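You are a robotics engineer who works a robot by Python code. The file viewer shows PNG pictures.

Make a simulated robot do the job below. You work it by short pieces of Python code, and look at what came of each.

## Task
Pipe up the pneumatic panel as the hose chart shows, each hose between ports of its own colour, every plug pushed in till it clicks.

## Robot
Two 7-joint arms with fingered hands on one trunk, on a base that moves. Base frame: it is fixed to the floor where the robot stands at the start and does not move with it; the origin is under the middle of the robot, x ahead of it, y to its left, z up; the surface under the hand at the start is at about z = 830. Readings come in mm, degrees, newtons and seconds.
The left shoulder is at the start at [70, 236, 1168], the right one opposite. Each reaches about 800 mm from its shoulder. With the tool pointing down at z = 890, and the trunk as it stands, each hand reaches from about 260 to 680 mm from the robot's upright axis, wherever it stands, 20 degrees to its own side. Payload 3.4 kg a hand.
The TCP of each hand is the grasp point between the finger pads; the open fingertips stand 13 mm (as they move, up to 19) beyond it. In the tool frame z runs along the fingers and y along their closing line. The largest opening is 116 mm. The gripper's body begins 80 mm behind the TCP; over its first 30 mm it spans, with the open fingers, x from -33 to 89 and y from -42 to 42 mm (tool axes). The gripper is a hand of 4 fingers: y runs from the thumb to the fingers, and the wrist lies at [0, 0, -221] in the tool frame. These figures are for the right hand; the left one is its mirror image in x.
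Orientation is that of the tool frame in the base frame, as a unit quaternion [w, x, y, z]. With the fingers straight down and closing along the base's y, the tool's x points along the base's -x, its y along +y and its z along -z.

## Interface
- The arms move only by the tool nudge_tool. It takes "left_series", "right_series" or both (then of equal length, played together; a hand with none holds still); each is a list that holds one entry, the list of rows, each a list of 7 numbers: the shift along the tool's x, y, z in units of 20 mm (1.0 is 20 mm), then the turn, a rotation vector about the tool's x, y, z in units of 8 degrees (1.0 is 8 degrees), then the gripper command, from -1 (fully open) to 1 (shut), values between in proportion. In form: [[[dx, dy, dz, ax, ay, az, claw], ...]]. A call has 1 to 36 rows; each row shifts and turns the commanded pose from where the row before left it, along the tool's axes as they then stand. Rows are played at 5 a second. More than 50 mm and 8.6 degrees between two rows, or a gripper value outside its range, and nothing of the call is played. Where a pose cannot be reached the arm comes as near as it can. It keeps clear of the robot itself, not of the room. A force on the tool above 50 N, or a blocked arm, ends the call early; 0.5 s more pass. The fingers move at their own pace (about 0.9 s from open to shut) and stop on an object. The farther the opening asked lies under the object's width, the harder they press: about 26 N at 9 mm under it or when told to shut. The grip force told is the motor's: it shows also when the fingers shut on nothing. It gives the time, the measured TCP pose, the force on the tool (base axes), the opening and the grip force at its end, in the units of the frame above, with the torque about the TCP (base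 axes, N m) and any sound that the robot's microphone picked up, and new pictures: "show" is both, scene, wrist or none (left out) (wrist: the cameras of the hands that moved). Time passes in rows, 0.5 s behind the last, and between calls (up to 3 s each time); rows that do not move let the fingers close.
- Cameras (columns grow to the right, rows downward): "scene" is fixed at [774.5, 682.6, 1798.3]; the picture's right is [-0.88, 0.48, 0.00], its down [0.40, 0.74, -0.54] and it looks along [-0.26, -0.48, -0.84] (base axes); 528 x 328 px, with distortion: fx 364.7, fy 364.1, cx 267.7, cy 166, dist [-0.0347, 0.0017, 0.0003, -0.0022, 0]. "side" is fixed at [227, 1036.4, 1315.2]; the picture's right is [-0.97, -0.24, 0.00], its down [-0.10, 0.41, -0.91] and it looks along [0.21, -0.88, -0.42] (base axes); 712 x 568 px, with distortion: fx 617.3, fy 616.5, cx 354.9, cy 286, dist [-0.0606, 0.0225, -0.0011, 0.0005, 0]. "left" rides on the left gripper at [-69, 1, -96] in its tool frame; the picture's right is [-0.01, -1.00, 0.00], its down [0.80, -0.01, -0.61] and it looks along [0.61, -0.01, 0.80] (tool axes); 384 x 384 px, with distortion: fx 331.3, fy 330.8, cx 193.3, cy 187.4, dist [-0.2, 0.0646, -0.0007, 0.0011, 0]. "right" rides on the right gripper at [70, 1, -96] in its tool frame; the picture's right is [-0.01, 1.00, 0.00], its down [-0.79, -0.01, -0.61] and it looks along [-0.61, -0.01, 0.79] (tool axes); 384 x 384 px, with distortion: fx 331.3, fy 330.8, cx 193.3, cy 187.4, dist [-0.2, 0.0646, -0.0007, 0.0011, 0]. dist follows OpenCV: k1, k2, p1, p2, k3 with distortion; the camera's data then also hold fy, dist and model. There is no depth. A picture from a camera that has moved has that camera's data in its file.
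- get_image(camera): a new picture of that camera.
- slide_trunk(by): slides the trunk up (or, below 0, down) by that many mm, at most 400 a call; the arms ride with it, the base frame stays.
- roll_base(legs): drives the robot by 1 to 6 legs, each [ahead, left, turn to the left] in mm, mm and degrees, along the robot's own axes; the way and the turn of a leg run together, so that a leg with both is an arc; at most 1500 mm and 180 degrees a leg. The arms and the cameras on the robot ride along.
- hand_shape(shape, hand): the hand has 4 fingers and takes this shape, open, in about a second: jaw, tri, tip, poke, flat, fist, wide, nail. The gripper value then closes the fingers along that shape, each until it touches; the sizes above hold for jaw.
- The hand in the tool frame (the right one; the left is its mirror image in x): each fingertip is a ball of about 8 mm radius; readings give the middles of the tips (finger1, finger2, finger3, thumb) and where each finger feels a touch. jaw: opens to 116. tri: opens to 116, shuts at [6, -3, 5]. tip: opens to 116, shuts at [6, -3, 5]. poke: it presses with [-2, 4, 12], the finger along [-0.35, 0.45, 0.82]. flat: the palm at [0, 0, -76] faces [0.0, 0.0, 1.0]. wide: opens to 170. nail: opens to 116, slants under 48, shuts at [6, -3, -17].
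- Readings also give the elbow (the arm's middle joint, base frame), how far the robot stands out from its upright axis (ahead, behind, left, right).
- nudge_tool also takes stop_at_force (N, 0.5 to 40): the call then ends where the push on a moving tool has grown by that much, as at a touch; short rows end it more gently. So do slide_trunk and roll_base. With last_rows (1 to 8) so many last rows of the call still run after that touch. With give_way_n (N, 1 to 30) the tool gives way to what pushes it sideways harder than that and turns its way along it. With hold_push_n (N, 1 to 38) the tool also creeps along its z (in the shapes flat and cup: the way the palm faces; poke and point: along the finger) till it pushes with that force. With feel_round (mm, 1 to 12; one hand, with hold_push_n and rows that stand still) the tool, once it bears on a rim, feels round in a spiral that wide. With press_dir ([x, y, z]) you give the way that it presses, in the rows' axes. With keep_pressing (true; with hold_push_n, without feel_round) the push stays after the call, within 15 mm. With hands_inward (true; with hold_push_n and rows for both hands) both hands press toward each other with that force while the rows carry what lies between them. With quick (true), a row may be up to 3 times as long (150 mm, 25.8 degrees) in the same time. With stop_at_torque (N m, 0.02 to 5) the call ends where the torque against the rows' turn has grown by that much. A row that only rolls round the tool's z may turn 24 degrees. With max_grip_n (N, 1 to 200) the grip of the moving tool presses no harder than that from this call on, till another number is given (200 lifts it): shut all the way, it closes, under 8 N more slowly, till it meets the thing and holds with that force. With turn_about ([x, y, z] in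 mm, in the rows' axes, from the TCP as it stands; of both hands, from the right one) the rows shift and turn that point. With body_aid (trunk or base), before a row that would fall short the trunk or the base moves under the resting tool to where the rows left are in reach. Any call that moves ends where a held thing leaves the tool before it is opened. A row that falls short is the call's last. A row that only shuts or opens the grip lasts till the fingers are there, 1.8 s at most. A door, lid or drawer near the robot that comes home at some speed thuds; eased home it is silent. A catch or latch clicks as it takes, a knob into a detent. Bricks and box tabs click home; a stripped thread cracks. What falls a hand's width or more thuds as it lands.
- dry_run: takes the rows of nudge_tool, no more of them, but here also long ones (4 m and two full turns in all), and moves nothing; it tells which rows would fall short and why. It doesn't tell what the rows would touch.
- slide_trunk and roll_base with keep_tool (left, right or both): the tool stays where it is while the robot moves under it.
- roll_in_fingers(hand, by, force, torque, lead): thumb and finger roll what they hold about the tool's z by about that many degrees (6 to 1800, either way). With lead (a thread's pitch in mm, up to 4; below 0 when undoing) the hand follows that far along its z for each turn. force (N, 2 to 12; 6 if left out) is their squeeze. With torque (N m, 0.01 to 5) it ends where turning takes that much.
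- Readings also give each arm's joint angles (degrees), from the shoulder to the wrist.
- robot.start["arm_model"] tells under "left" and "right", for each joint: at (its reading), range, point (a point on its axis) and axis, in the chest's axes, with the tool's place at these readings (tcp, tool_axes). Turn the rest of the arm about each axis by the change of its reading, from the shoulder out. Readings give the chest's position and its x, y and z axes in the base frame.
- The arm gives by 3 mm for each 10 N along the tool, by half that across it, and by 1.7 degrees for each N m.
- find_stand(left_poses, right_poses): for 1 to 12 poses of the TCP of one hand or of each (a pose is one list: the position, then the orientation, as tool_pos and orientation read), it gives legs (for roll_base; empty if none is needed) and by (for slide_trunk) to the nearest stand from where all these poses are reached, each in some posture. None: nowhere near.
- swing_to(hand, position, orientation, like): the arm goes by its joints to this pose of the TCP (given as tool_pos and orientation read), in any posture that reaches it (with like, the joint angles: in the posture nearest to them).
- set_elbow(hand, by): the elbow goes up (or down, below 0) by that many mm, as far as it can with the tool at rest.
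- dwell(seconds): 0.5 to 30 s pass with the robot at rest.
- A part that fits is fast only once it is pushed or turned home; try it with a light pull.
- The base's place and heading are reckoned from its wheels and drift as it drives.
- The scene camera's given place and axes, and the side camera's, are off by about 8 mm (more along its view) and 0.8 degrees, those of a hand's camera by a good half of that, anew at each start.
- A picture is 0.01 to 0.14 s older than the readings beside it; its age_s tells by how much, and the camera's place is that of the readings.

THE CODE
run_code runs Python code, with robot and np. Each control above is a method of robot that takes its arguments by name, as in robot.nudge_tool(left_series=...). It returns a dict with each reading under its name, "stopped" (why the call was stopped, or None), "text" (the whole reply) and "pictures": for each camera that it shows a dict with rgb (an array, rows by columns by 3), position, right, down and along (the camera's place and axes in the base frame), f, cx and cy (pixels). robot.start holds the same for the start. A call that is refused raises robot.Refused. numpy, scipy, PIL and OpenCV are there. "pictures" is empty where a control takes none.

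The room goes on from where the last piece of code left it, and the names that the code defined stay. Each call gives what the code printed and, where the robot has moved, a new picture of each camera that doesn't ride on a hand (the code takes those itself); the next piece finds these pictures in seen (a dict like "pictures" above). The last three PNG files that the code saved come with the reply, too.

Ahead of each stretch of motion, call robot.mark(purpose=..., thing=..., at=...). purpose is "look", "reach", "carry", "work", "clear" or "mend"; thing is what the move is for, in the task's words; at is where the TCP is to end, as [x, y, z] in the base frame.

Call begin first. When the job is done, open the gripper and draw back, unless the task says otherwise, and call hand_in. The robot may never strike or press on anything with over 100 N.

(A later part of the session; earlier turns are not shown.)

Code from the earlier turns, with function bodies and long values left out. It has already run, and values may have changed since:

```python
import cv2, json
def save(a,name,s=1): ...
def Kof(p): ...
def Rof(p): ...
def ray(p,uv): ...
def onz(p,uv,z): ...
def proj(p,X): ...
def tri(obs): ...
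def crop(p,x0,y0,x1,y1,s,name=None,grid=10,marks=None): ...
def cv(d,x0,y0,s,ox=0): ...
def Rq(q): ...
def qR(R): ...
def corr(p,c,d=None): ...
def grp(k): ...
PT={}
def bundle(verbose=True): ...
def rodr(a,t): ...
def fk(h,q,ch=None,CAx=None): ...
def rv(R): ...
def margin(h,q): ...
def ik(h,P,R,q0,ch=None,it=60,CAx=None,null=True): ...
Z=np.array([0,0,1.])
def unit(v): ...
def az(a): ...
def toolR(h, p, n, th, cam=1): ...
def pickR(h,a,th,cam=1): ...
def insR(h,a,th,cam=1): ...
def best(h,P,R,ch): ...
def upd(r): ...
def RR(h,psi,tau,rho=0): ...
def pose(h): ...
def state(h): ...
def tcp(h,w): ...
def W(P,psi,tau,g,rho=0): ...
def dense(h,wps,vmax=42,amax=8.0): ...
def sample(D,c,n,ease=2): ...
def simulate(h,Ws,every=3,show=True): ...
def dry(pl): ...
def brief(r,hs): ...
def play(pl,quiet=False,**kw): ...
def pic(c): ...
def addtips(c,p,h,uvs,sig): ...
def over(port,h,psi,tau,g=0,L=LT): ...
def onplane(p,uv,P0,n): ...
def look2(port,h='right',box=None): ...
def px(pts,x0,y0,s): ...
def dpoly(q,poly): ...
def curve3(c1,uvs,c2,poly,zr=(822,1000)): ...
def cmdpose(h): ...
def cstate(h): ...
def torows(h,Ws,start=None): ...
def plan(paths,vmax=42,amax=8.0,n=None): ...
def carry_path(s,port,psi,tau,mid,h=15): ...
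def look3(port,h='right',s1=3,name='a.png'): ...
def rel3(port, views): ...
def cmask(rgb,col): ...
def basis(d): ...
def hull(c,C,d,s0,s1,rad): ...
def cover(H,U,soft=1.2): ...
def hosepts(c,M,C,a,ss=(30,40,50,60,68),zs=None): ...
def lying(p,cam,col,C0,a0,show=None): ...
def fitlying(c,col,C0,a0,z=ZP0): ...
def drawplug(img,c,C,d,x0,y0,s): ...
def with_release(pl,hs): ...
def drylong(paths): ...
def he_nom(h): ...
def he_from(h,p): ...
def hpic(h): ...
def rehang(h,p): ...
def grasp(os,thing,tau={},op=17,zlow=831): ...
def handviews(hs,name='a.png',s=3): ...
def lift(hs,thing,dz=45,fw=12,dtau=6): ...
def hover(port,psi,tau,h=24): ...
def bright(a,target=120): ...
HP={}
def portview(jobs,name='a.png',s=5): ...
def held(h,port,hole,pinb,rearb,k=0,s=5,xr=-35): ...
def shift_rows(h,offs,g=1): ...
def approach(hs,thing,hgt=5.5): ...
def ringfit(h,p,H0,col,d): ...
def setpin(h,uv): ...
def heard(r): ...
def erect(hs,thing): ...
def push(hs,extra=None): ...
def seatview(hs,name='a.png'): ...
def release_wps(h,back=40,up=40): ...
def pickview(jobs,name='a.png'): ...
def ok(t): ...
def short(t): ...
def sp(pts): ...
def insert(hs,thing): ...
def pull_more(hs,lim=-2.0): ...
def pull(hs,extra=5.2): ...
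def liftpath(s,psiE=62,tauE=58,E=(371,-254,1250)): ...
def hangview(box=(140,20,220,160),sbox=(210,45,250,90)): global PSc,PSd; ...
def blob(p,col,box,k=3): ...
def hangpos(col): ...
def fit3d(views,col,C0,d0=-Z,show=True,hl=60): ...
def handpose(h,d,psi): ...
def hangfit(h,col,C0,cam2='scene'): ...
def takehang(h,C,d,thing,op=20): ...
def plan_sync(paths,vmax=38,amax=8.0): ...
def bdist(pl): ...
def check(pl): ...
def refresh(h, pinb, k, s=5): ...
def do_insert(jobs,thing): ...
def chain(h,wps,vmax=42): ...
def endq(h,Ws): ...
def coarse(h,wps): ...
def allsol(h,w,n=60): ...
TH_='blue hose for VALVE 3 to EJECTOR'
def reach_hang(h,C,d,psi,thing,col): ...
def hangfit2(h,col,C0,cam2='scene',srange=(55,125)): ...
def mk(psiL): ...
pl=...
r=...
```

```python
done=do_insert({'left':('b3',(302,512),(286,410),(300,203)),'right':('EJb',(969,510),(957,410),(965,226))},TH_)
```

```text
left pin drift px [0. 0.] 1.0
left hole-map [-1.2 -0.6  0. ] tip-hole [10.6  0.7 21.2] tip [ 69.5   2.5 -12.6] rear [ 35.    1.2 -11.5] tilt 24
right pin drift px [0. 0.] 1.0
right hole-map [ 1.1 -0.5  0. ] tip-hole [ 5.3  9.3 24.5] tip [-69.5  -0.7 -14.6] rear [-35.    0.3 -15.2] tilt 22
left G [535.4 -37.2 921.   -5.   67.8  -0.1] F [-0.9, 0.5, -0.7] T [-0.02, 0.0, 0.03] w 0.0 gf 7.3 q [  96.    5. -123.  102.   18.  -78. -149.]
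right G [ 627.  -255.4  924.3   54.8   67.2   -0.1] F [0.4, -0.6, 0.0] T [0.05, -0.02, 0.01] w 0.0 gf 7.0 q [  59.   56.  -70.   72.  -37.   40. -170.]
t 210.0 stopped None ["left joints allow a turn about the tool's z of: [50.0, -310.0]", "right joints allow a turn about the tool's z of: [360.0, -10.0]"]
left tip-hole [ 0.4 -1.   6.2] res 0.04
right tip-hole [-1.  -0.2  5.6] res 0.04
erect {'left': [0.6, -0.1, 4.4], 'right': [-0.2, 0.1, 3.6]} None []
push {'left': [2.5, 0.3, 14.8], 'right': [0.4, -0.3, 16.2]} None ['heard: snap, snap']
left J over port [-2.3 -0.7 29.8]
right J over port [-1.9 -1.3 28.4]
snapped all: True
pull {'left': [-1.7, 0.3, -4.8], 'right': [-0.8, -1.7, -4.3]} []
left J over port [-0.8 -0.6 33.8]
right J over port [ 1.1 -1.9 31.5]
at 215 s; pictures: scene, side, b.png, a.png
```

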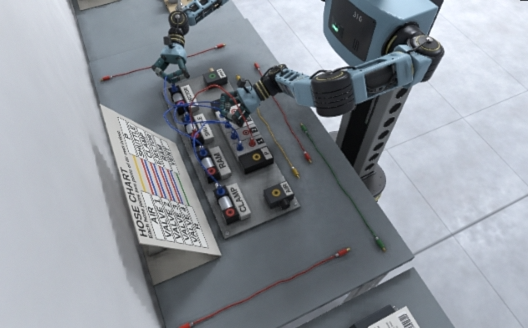

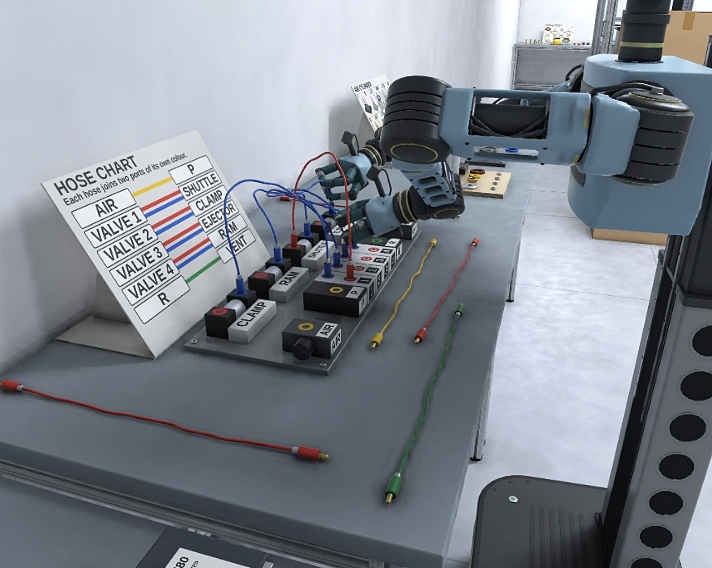

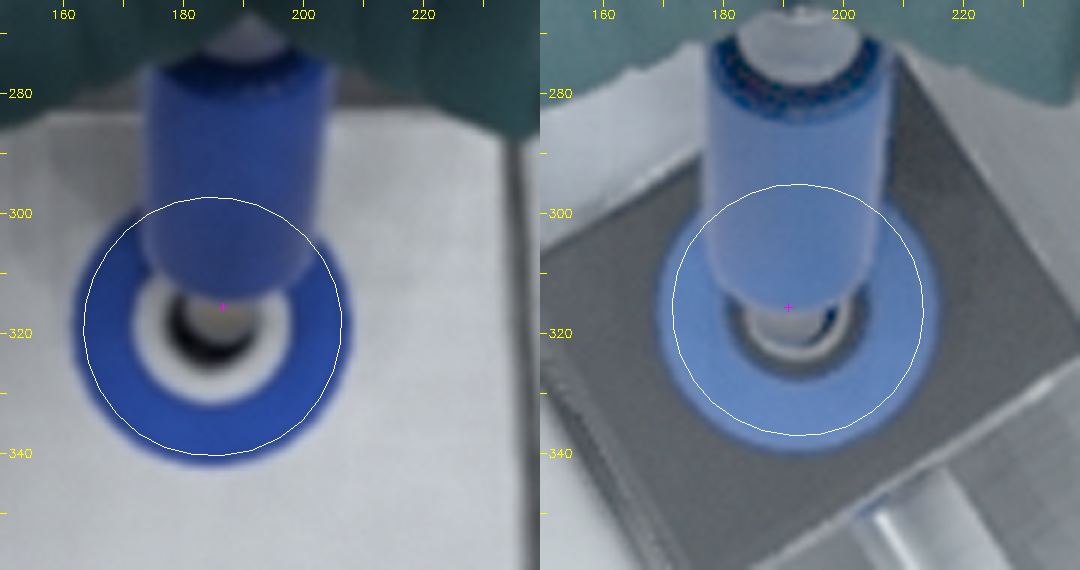

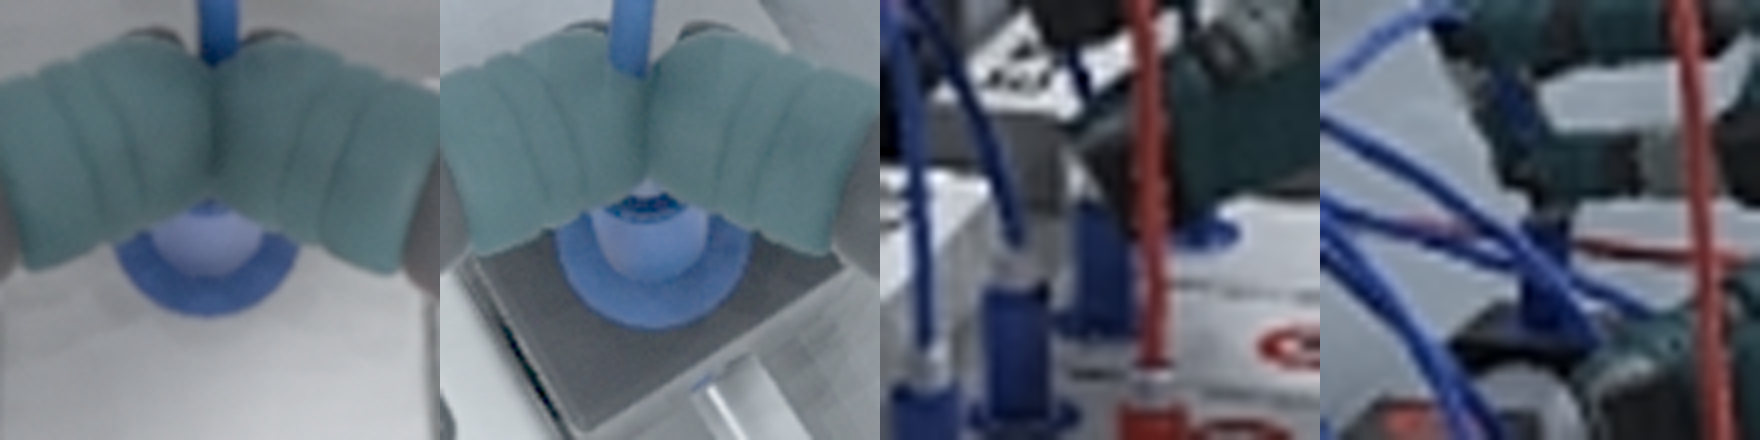

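```python
TH_='red hose for VALVE 3 to EJECTOR'
A=PT['R4_N']-28*az(176)
pl=plan({'right':release_wps('right',40,35)+[W([520,-360,975],35,40,18),W([430,-435,930],5,10,16),W([A[0],A[1],870],-4,0,15)],
         'left':release_wps('left',40,35)+[W([440,-40,970],-30,72,26),W([410,-45,980],-60,78,26),W([400,-45,980],-78,82,26)]})
if check(pl):
    robot.mark(purpose='reach',thing=TH_,at=tcp('right',pl['right'][-1])[0].tolist())
    r=play(with_release(pl,['left','right']))
    OS=pickview({'right':('r',PT['R4_N'],176)})
    crop(pic('side'),160,120,460,380,3,'b.png',grid=0); crop(pic('scene'),150,60,290,200,7,'c.png',grid=0)
```

```text
14 ['every row is in reach'] {'right': 6, 'left': 11}
right G [ 389.5 -454.9  867.2   -3.9    0.2    0. ] F [0.0, -0.1, 0.7] T [0.05, 0.0, 0.04] w 15.8 gf 0.0 q [ 63.  86. -78. 101. -95.  76. -70.]
left G [399.7 -44.5 980.1 -77.9  81.8  -0.3] F [-0.7, 0.4, 0.5] T [-0.03, -0.03, 0.02] w 25.5 gf 0.1 q [  93.   46. -121.  123.  -99.  -17.  -95.]
t 219.4 stopped None ["left joints allow a turn about the tool's z of: [130.0, -260.0]", "right joints allow a turn about the tool's z of: [240.0, -100.0]"]
right C [ 366.  -453.5  828.9] 177.8 A [ 394.  -454.5  828.5] -4.8
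at 219 s; pictures: scene, side, a.png, b.png, c.png
```

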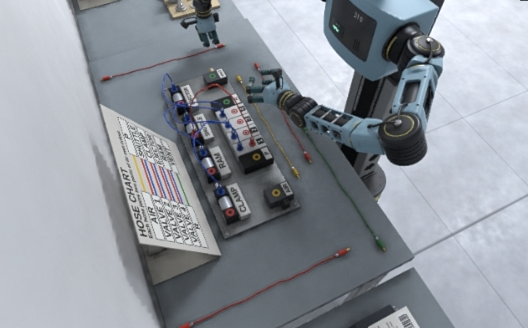

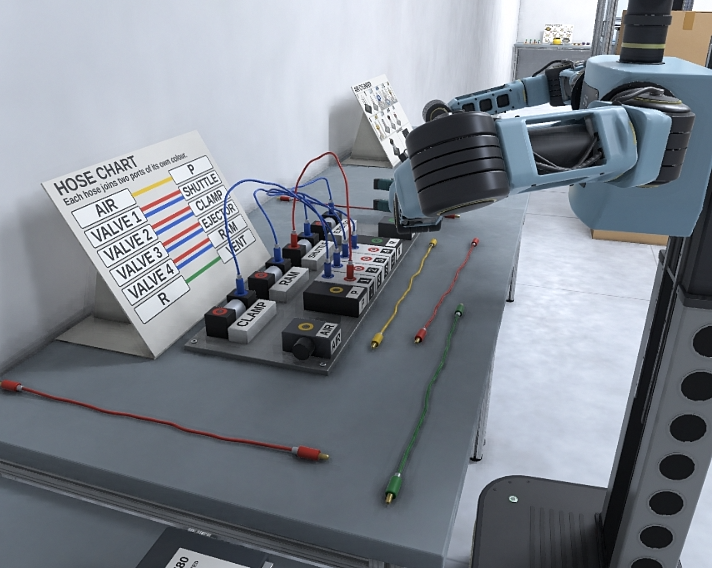

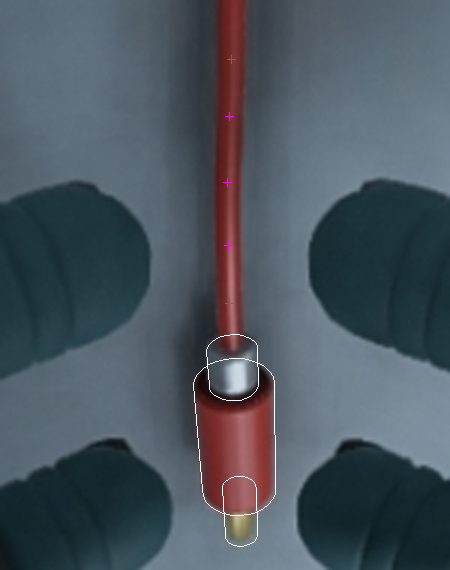

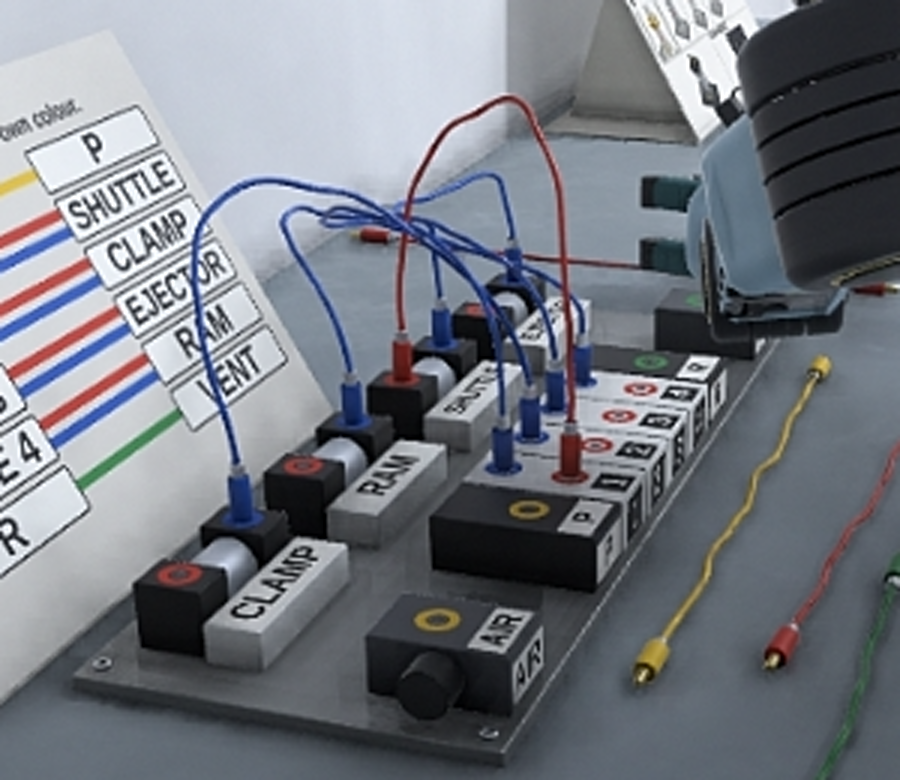

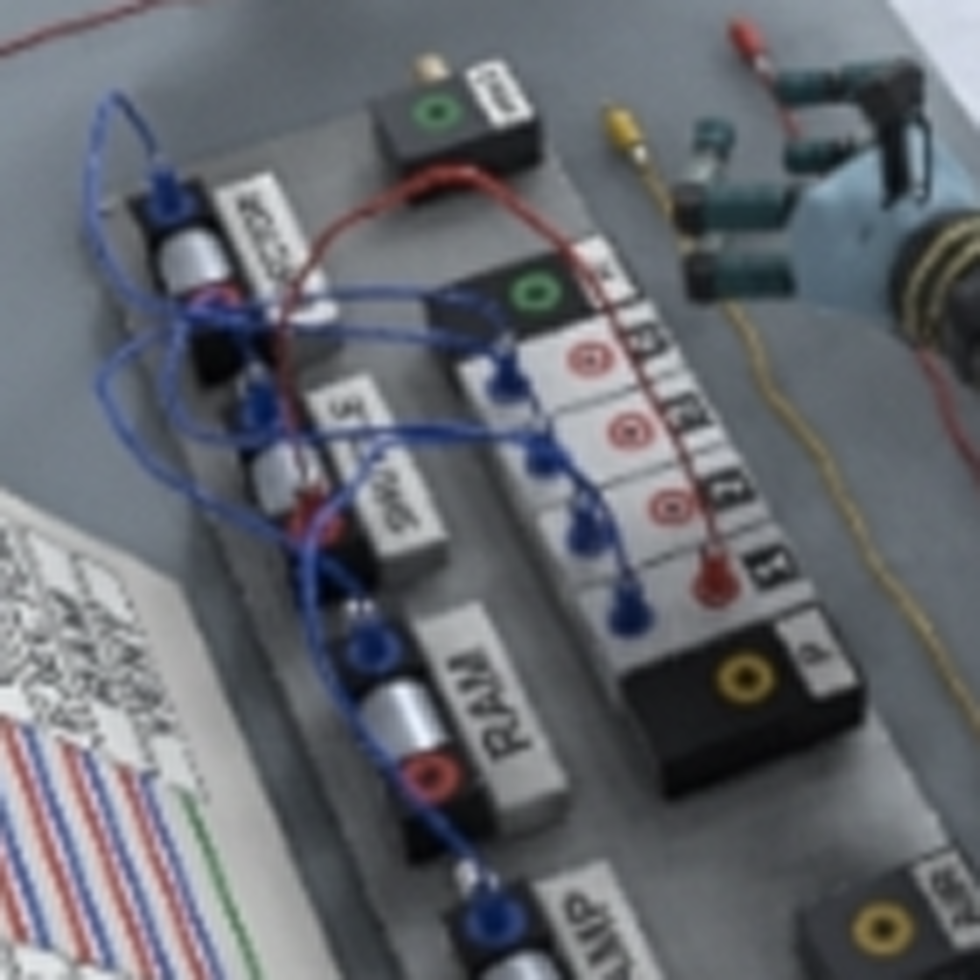

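```python
r=grasp(OS,TH_,op=15)
handviews(['right'])
s=cstate('right')
pl=plan({'right':[W(s[:3]+[2,0,25],s[3],s[4],0),W([400,s[1],1060],s[3]+8,24,0),W([400,s[1]+15,1215],25,46,0),W([385,-345,1252],46,54,0),W([375,-262,1255],66,58,0)]},vmax=30); print(check(pl))
```

```text
[[18.1, 7.2, -15.6], [-19.4, 8.0, -16.6], [-18.9, -6.8, -16.4], [19.2, -6.0, -16.0]]
right G [ 392.4 -452.   830.2   -4.8    0.1    0.1] F [0.1, 0.0, 2.1] T [0.0, -0.04, -0.01] w 0.1 gf 6.7 q [ 60.  83. -80.  97. -97.  71. -70.]
t 222.1 stopped None ["right joints allow a turn about the tool's z of: [240.0, -100.0]"]
22 ['every row is in reach'] {'right': 28}
True
at 222 s; pictures: scene, side, a.png
```

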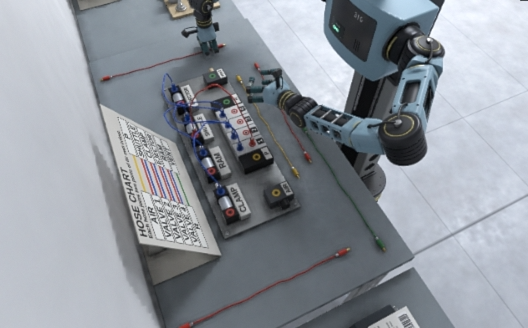

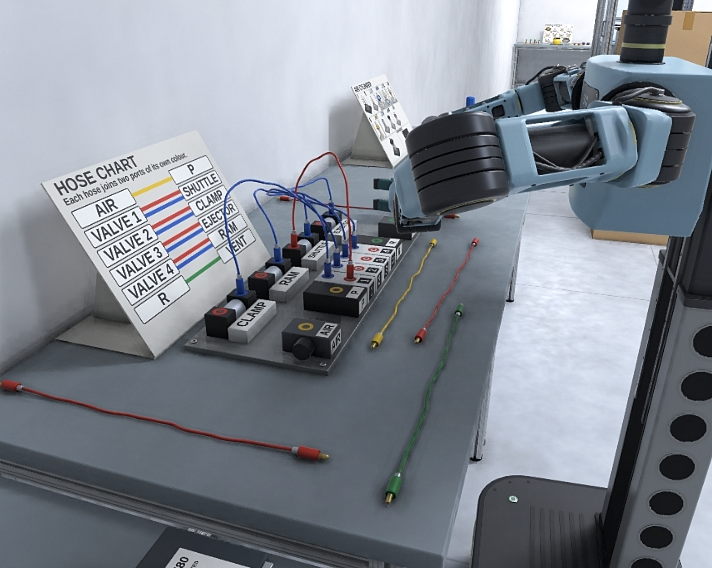

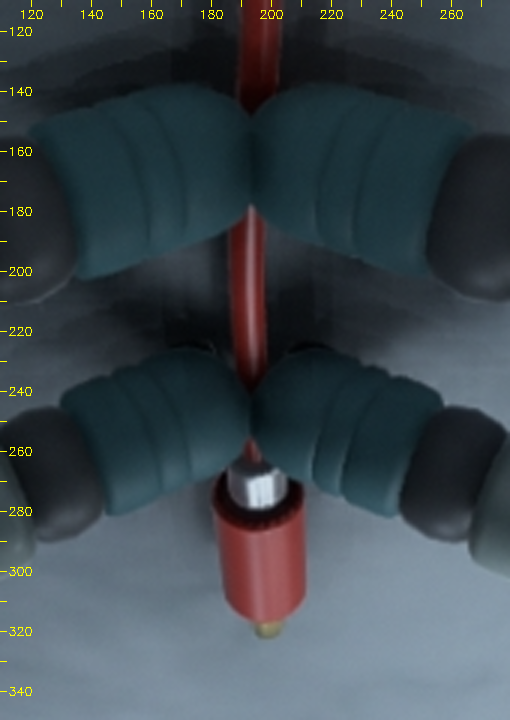

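```python
robot.mark(purpose='carry',thing=TH_,at=tcp('right',pl['right'][-1])[0].tolist())
r=play(pl)
save(np.hstack([hpic('left')['rgb'],hpic('right')['rgb']]),'b.png',1.5)
```

```text
right G [ 376.5 -261.7 1255.4   65.8   57.9    0.1] F [1.1, 0.2, -0.9] T [-0.04, 0.0, -0.01] w 0.1 gf 7.4 q [  91.   89.  -48.  114.  -41.   77. -117.]
t 227.3 stopped None ["right joints allow a turn about the tool's z of: [290.0, -50.0]"]
at 227 s; pictures: scene, side, b.png
```

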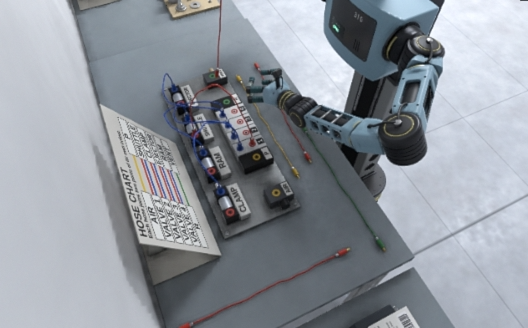

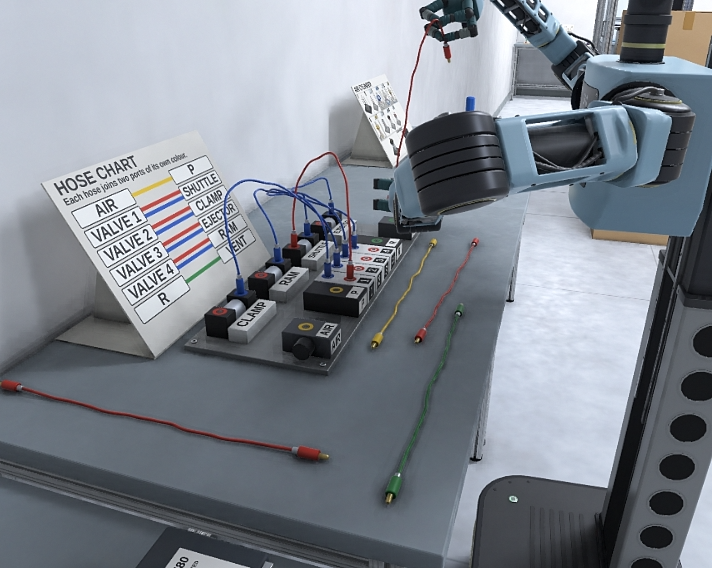

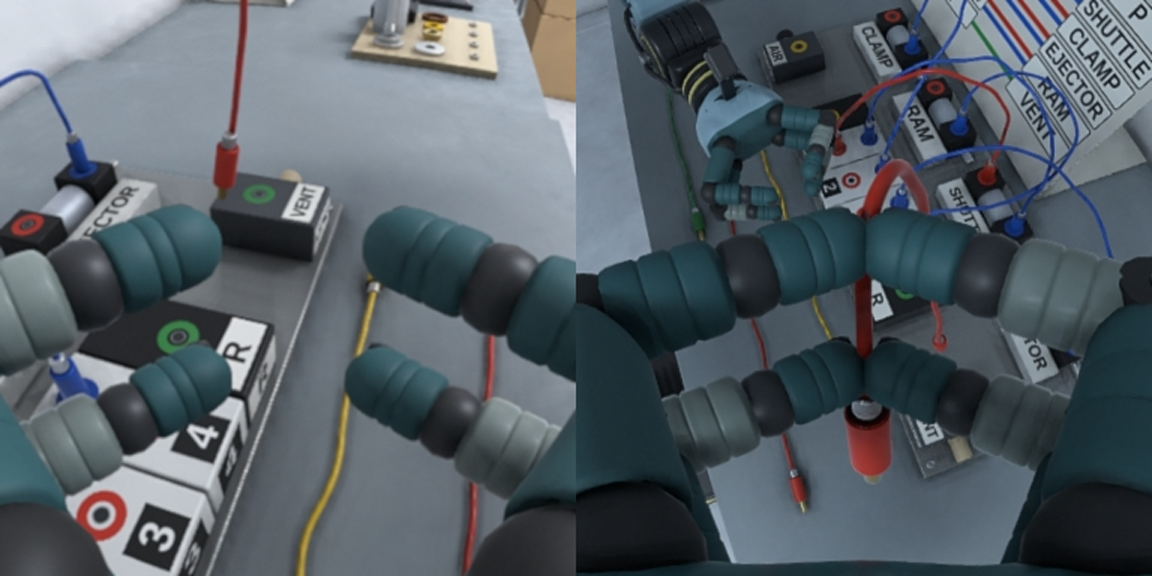

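```python
p=hpic('left'); ps=pic('scene')
save(np.hstack([cv2.resize(p['rgb'],None,fx=1.5,fy=1.5),crop(ps,200,20,296,116,6,grid=0)]),'b.png')
C,d=hangfit('left','r',[402,-209,908]); print(handpose('left',d,-80))
```

```text
plug [ 391.1 -169.3  917.1] dir [-0.074, 0.404, -0.912] A in tool [ 38.2 -34.8 118.1] B in tool [  1.7 -35.4 128.6]
[65.8 -0.2]
at 231 s; pictures: b.png, a.png
```

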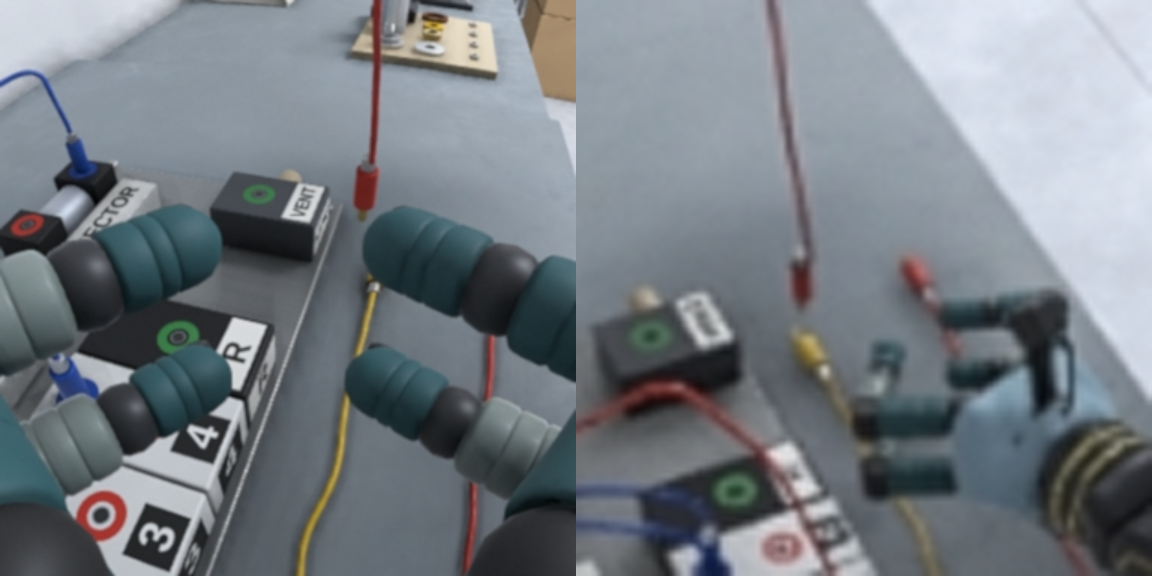

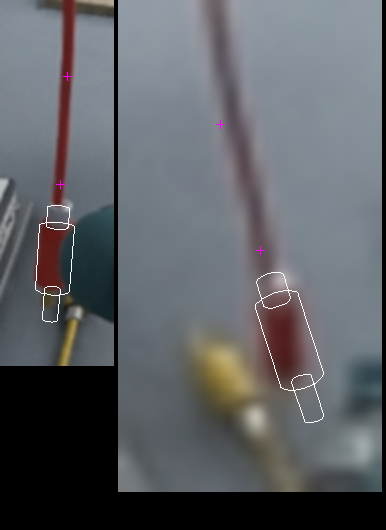

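```python
def track(h,col,n=4):
    for i in range(n):
        r=robot.get_image(camera=h); p=r['pictures'][h]; M=cmask(p['rgb'],col)[:, 170:300]; M=M[40:190]; w=(M>.5).sum(1); rows=np.where(w>=max(w.max()*.7,1))[0]
        ys,xs=np.nonzero(M[rows]>.5); print(r.get('t'),xs.mean().round(1)+170,rows[ys].mean().round(1)+40)
track('left','r')
C,d=hangfit('left','r',[402,-209,908]); print(handpose('left',d,-80))
```

```text
None 219.1 125.2
None 219.1 125.7
None 219.2 125.7
None 219.2 125.7
plug [ 413.2 -220.7  914. ] dir [0.026, -0.046, -0.999] A in tool [ 32.8 -23.9 159.8] B in tool [ -4.5 -24.7 152.6]
[92.8  1. ]
at 234 s; pictures: a.png
```

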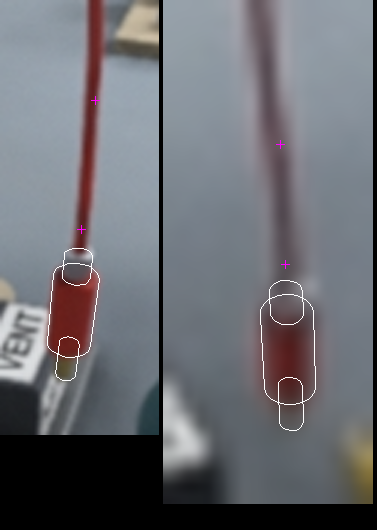

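```python
def reach_hang(h,C,d,psi,thing):
    tau,rho=handpose(h,d,psi); tau=min(tau,88); R=RR(h,psi,tau,rho); A=C-28*d
    pl=plan({h:[W(A-34*R[:,2],psi,tau,26,rho)]},vmax=30)
    if not check(pl): return None
    robot.mark(purpose='reach',thing=thing,at=tcp(h,pl[h][-1])[0].tolist()); play(pl)
reach_hang('left',np.array([409,-216,913.]),-Z,-76,TH_)
C2,C1,pts=hangfit2('left','r',[410,-217,913]); handviews(['left'])
```

```text
7 ['every row is in reach'] {'left': 23}
left G [ 400.7 -184.8  944.   -76.1   88.2    0.1] F [0.2, -0.3, 0.2] T [-0.01, 0.0, 0.0] w 25.5 gf 0.2 q [  77.   17. -112.  102.  -71.  -25. -125.]
t 236.3 stopped None ["left joints allow a turn about the tool's z of: [70.0, -360.0]"]
[[ 409.4 -214.5  969.6]
 [ 409.4 -214.   975.7]
 [ 409.4 -213.9  981.6]
 [ 409.5 -214.3  987.3]
 [ 409.6 -213.3  993.5]
 [ 409.8 -213.2  999.3]
 [ 410.2 -213.  1005.1]
 [ 410.5 -212.9 1010.9]
 [ 410.7 -213.3 1016.6]]
size-only fit [ 411.1 -218.2  907.3] vertical under hose [ 409.8 -213.3  913.3]
at 236 s; pictures: scene, side, a.png
```

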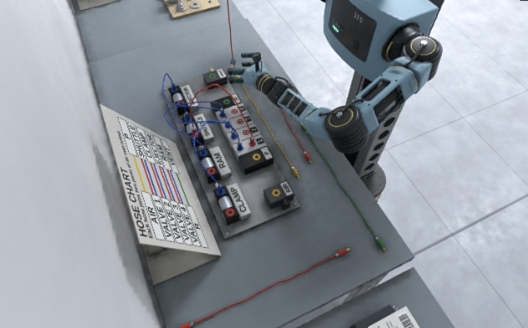

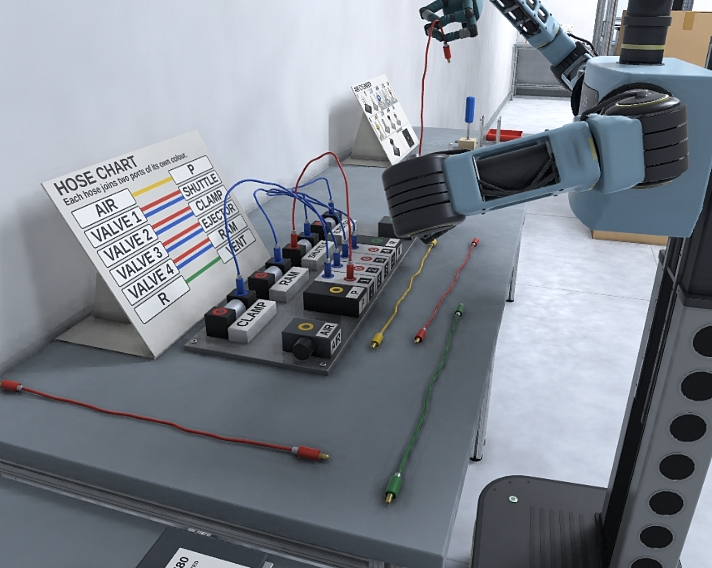

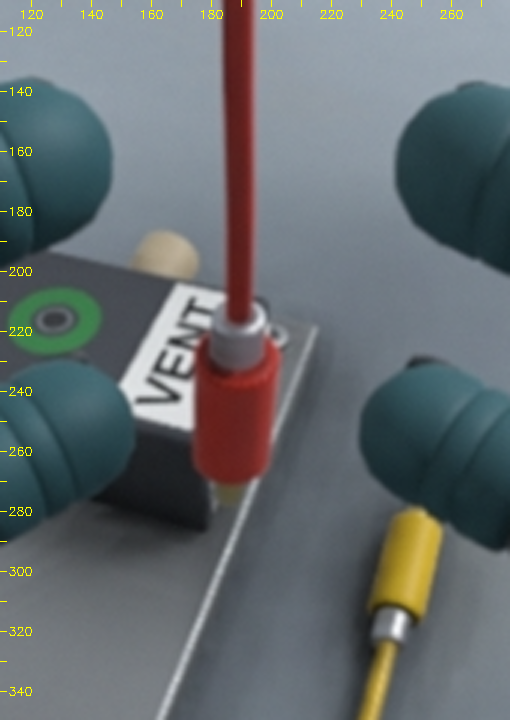

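```python
C3,C1,pts=hangfit2('left','r',C2,srange=(55,100))
if np.linalg.norm(C3-C2)<4:
    takehang('left',C3+[0,-0.4,-0.5],unit(np.array([0,-0.01,-1])),TH_)
```

```text
[[ 409.4 -214.2  967.8]
 [ 409.4 -214.2  973.8]
 [ 409.3 -213.8  980.1]
 [ 409.4 -214.3  985.9]
 [ 409.7 -213.8  992.1]
 [ 410.  -213.2  998.3]
 [ 410.2 -213.2 1004.3]
 [ 410.6 -213.1 1010.3]]
size-only fit [ 411.  -217.9  907.6] vertical under hose [ 409.9 -213.7  912.8]
left G [ 410.1 -211.4  937.5  -76.1   88.2    0.1] F [0.5, 0.3, 0.1] T [0.03, -0.01, -0.02] w 0.0 gf 3.1 q [  75.   12. -111.   96.  -72.  -24. -123.]
t 239.0 stopped None ['left_touch: [-, [23.3, 4.5, -16.9], [23.0, -3.9, -16.7], -]', "left joints allow a turn about the tool's z of: [70.0, -360.0]"]
[[-19.2, 9.7, -15.5], [18.6, 9.3, -17.8], [19.0, -8.3, -16.9], [-19.2, -6.3, -16.0]]
at 239 s; pictures: scene, side, a.png
```

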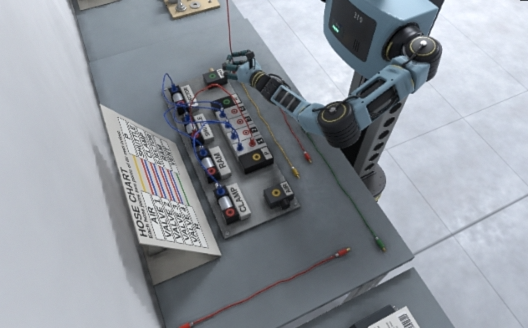

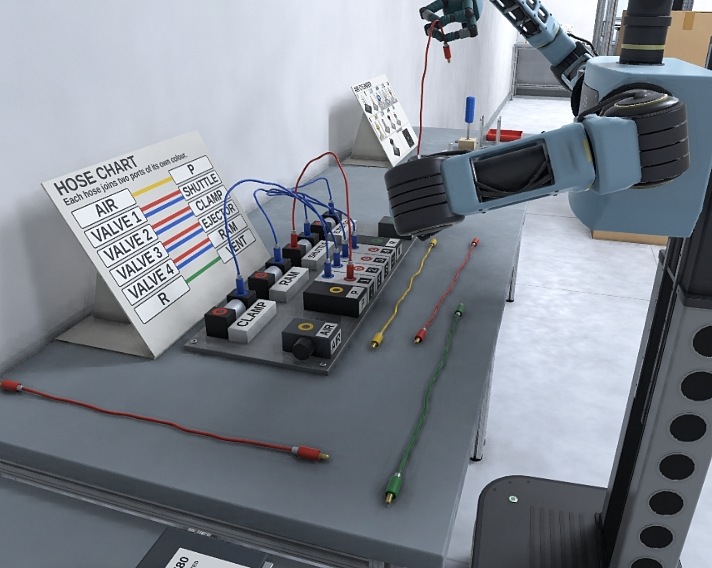

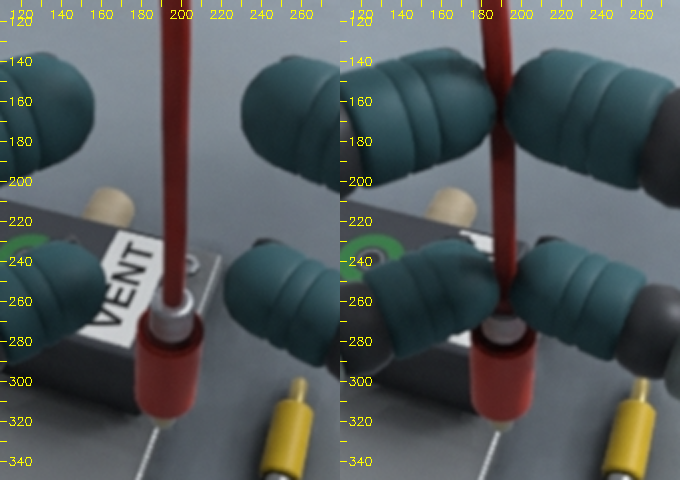

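```python
handviews(['left','right'])
r=robot.get_image(camera='left'); print(r['text'][:600])
```

```text
taken
at 239 s; pictures: a.png
```

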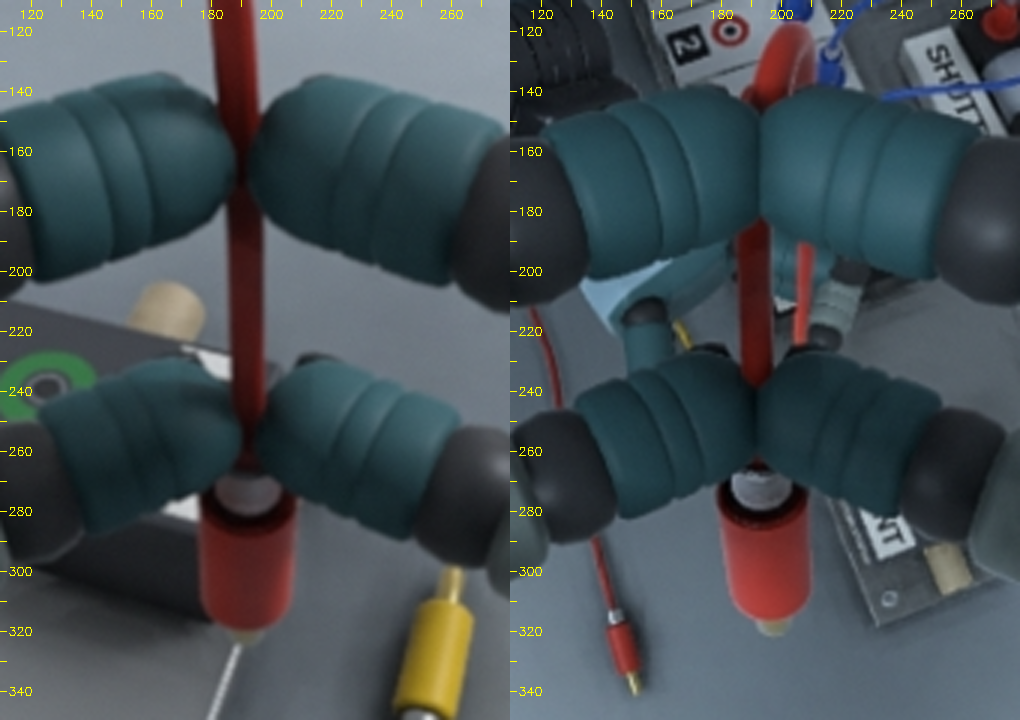

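```python
robot.mark(purpose='reach',thing=TH_,at=pose('left')[0].tolist())
r=upd(robot.nudge_tool(left_series=[[[0,0,0,0,0,0,1]]*2],max_grip_n=10)); brief(r,['left']); print(r['left_fingertips'])
handviews(['left'])
```

```text
left G [ 410.1 -211.4  937.6  -76.1   88.2    0.1] F [0.9, -0.4, 0.2] T [0.0, -0.01, -0.01] w 0.0 gf 5.1 q [  75.   12. -111.   96.  -72.  -24. -123.]
t 239.7 stopped None ['left_touch: [-, [23.5, 4.4, -15.7], [23.0, -3.7, -15.8], -]', "left joints allow a turn about the tool's z of: [70.0, -360.0]"]
[[-19.2, 9.7, -15.5], [18.4, 8.0, -15.7], [19.0, -8.3, -16.9], [-19.2, -6.3, -16.0]]
at 240 s; pictures: scene, side, a.png
```

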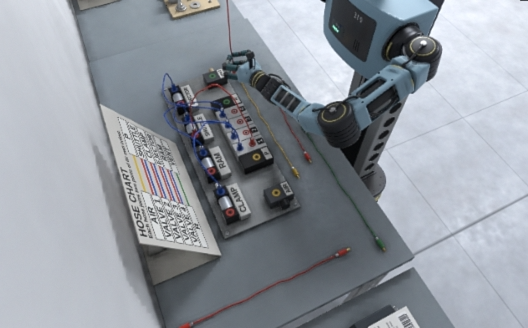

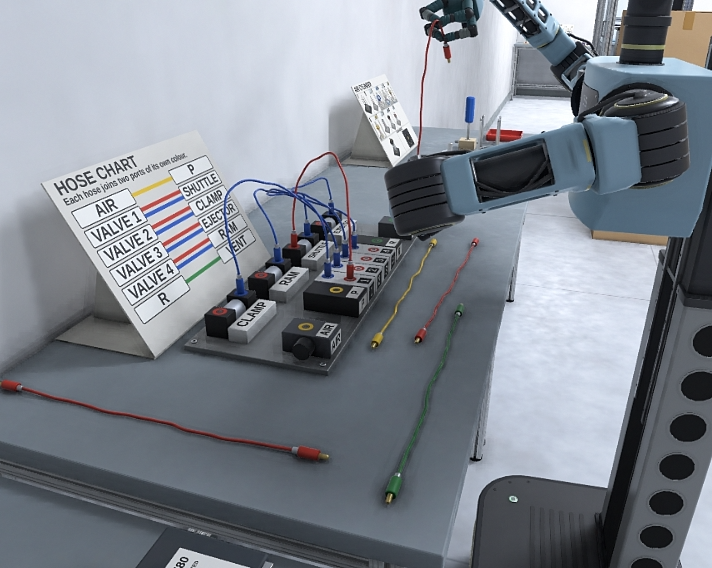

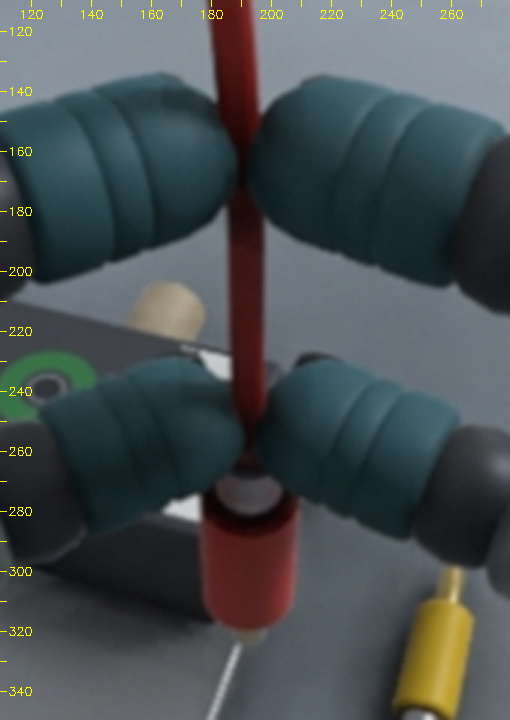

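```python
ps=pic('scene'); pd=pic('side'); pr=hpic('right')
crop(ps,150,60,270,200,8,'a.png',grid=10); crop(pd,220,140,400,300,6,'b.png',grid=10); crop(pr,200,0,384,200,5,'c.png',grid=10)
```

```text
at 240 s; pictures: a.png, b.png, c.png
```

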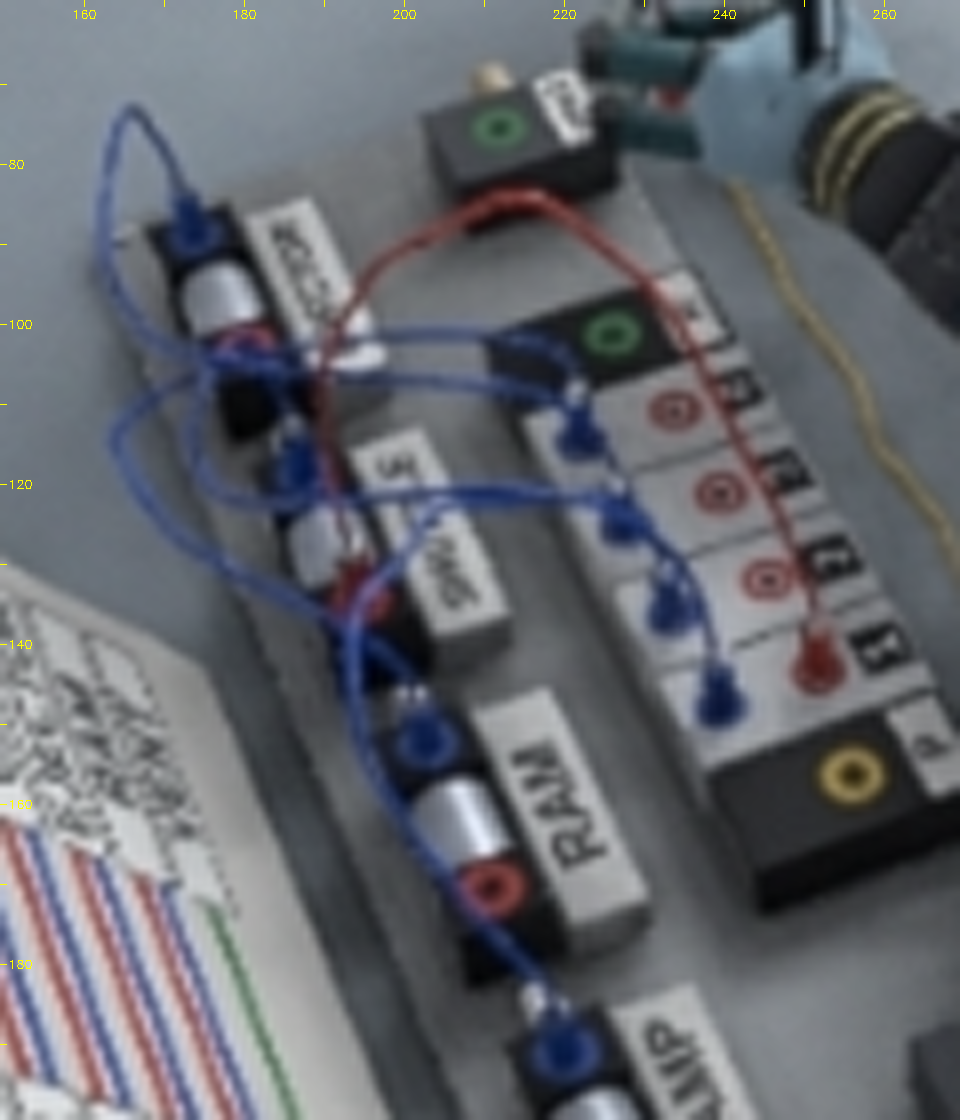

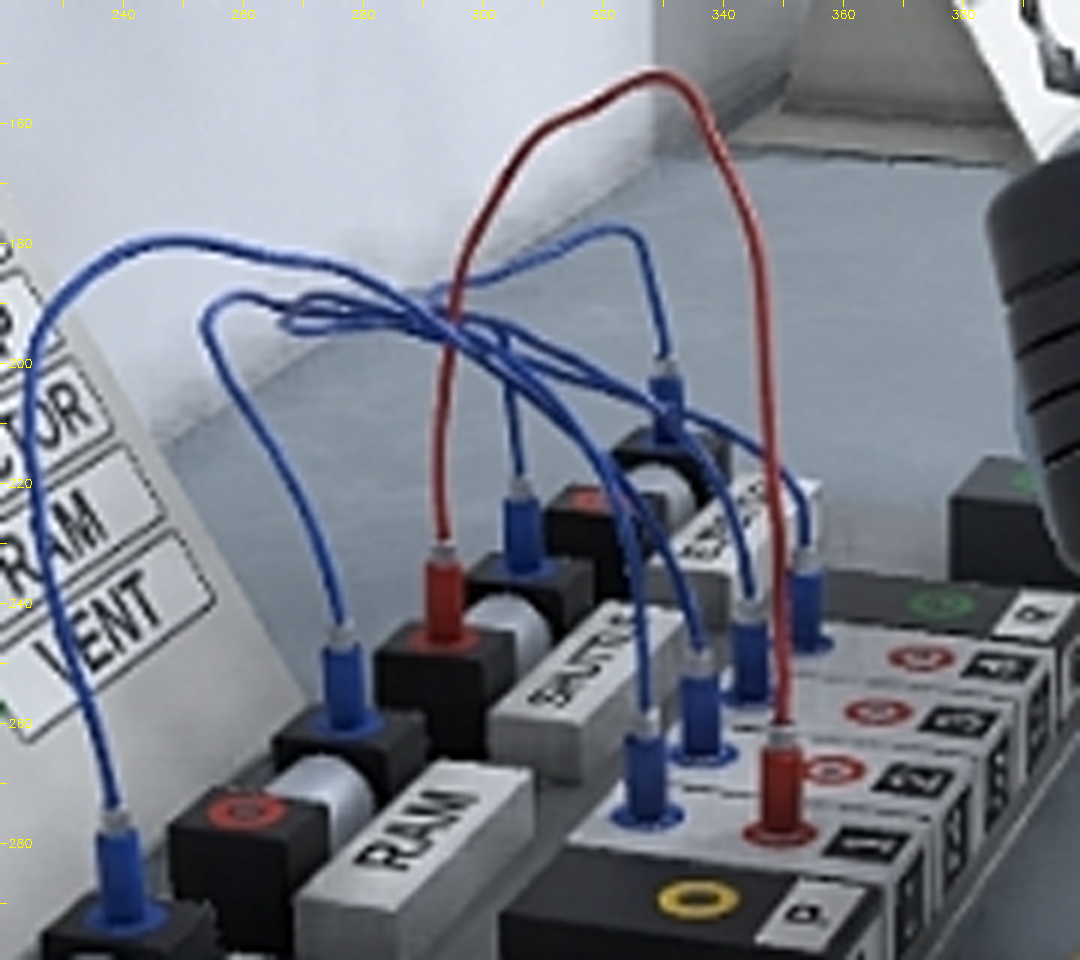

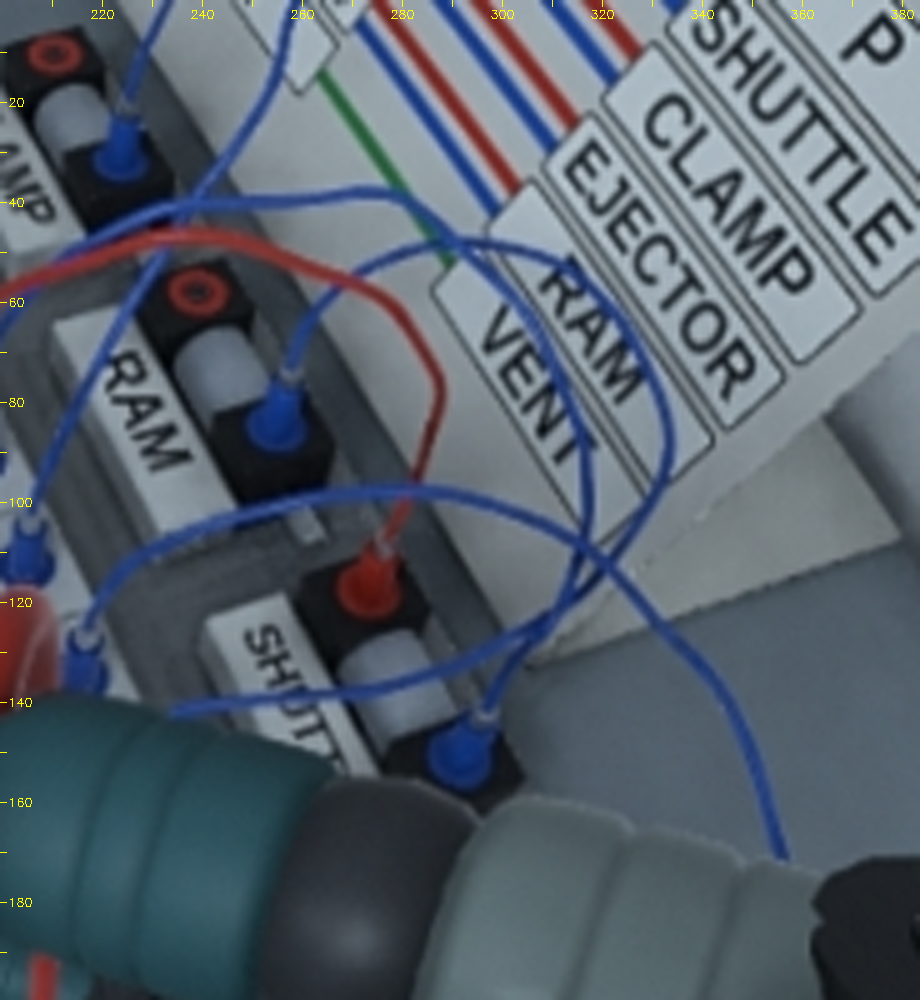

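```python
fS=lambda L: np.array(L)/8+[150,60]-.5; fD=lambda L: np.array(L)/6+[220,140]-.5; fR=lambda L: np.array(L)/5+[200,0]-.5
cS,cD,cR=corr(ps,'scene'),corr(pd,'side'),corr(pr,'right')
np.set_printoptions(suppress=True,precision=1)
ARC={}
ARC['a4']=curve3(cR,fR([(130,560),(230,520),(330,497),(420,490),(520,515),(600,560),(680,645),(740,720),(785,860)]),cS,fS([(615,480),(590,420),(520,390),(400,378),(300,372),(200,360),(150,340),(115,295),(103,240),(110,160),(130,105),(160,140),(185,200)]),(890,1080))
ARC['a2']=curve3(cD,fD([(695,630),(640,510),(560,420),(450,325),(340,268),(180,240),(80,280),(35,350),(35,500),(75,660),(112,800)]),cS,fS([(670,570),(640,520),(570,497),(480,495),(430,520),(385,570),(355,630),(355,700),(380,785),(450,890),(530,985)]),(890,1080))
ARC['a6']=curve3(cD,fD([(780,700),(770,480),(758,260),(715,135),(660,75),(550,125),(480,220),(450,350),(440,500)]),cS,fS([(815,625),(790,540),(720,380),(650,285),(540,200),(500,193),(380,265),(325,350),(325,440),(350,550)]),(890,1120))
ARC['a3']=curve3(cR,fR([(80,245),(180,207),(290,200),(390,193),(480,262),(550,360),(585,460),(580,560),(540,630),(495,700)]),cS,fS([(715,665),(700,590),(660,540),(590,500),(480,492),(350,497),(250,500),(205,475),(193,420),(210,370),(245,360),(285,420)]),(890,1080))
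ARC['a1']=curve3(cR,fR([(200,712),(380,690),(520,640),(610,560),(668,460),(640,340),(560,262),(450,243),(350,275),(300,345)]),cS,fS([(577,385),(550,348),(480,335),(350,335),(250,352),(180,385),(120,425),(125,480),(190,550),(300,605),(380,650),(410,690)]),(890,1080))
for k,v in ARC.items(): print(k); print(v.round(0))
```

```text
a4
[[ 533.  -38.  938.    0.]
 [ 560.  -48.  958.    0.]
 [ 588.  -58.  967.    0.]
 [ 612.  -69.  972.    0.]
 [ 637.  -88.  970.    0.]
 [ 655. -109.  964.    0.]
 [ 668. -141.  956.    0.]
 [ 669. -171.  958.    0.]
 [ 654. -215.  960.    0.]]
a2
[[ 526.   15.  907.    0.]
 [ 539.   28.  949.    0.]
 [ 563.   28.  975.    0.]
 [ 592.   41. 1006.    0.]
 [ 620.   55. 1025.    0.]
 [ 654.   90. 1040.    0.]
 [ 672.  119. 1035.    0.]
 [ 677.  141. 1021.    0.]
 [ 670.  163.  986.    0.]
 [ 658.  170.  942.    0.]
 [ 652.  168.  900.    1.]]
a6
[[ 486.   64.  907.    0.]
 [ 494.   46.  968.    0.]
 [ 507.    9. 1023.    0.]
 [ 531.  -29. 1050.    0.]
 [ 534.   17. 1078.    0.]
 [ 587.  -43. 1046.    0.]
 [ 537.  169. 1074.    0.]
 [ 626.  -51.  969.    0.]
 [ 630.  -46.  920.    0.]]
a3
[[ 555.   49.  984.    0.]
 [ 583.   39.  999.    0.]
 [ 614.   25. 1002.    0.]
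 [ 643.   14. 1005.    0.]
 [ 646.  -28. 1015.    0.]
 [ 674.  -45.  977.    0.]
 [ 669.  -78.  968.    0.]
 [ 652. -105.  960.    0.]
 [ 636. -115.  944.    0.]
 [ 629. -118.  910.    0.]]
a1
[[ 532.  -90.  927.    0.]
 [ 582. -111.  938.    0.]
 [ 627. -116.  948.    0.]
 [ 664. -107.  956.    0.]
 [ 694.  -88.  969.    1.]
 [ 700.  -54.  986.    0.]
 [ 661.  -43. 1025.    0.]
 [ 628.  -31. 1034.    0.]
 [ 600.  -27. 1027.    0.]
 [ 638.   32.  916.    0.]]
at 240 s; pictures: none, as the robot has not moved
```

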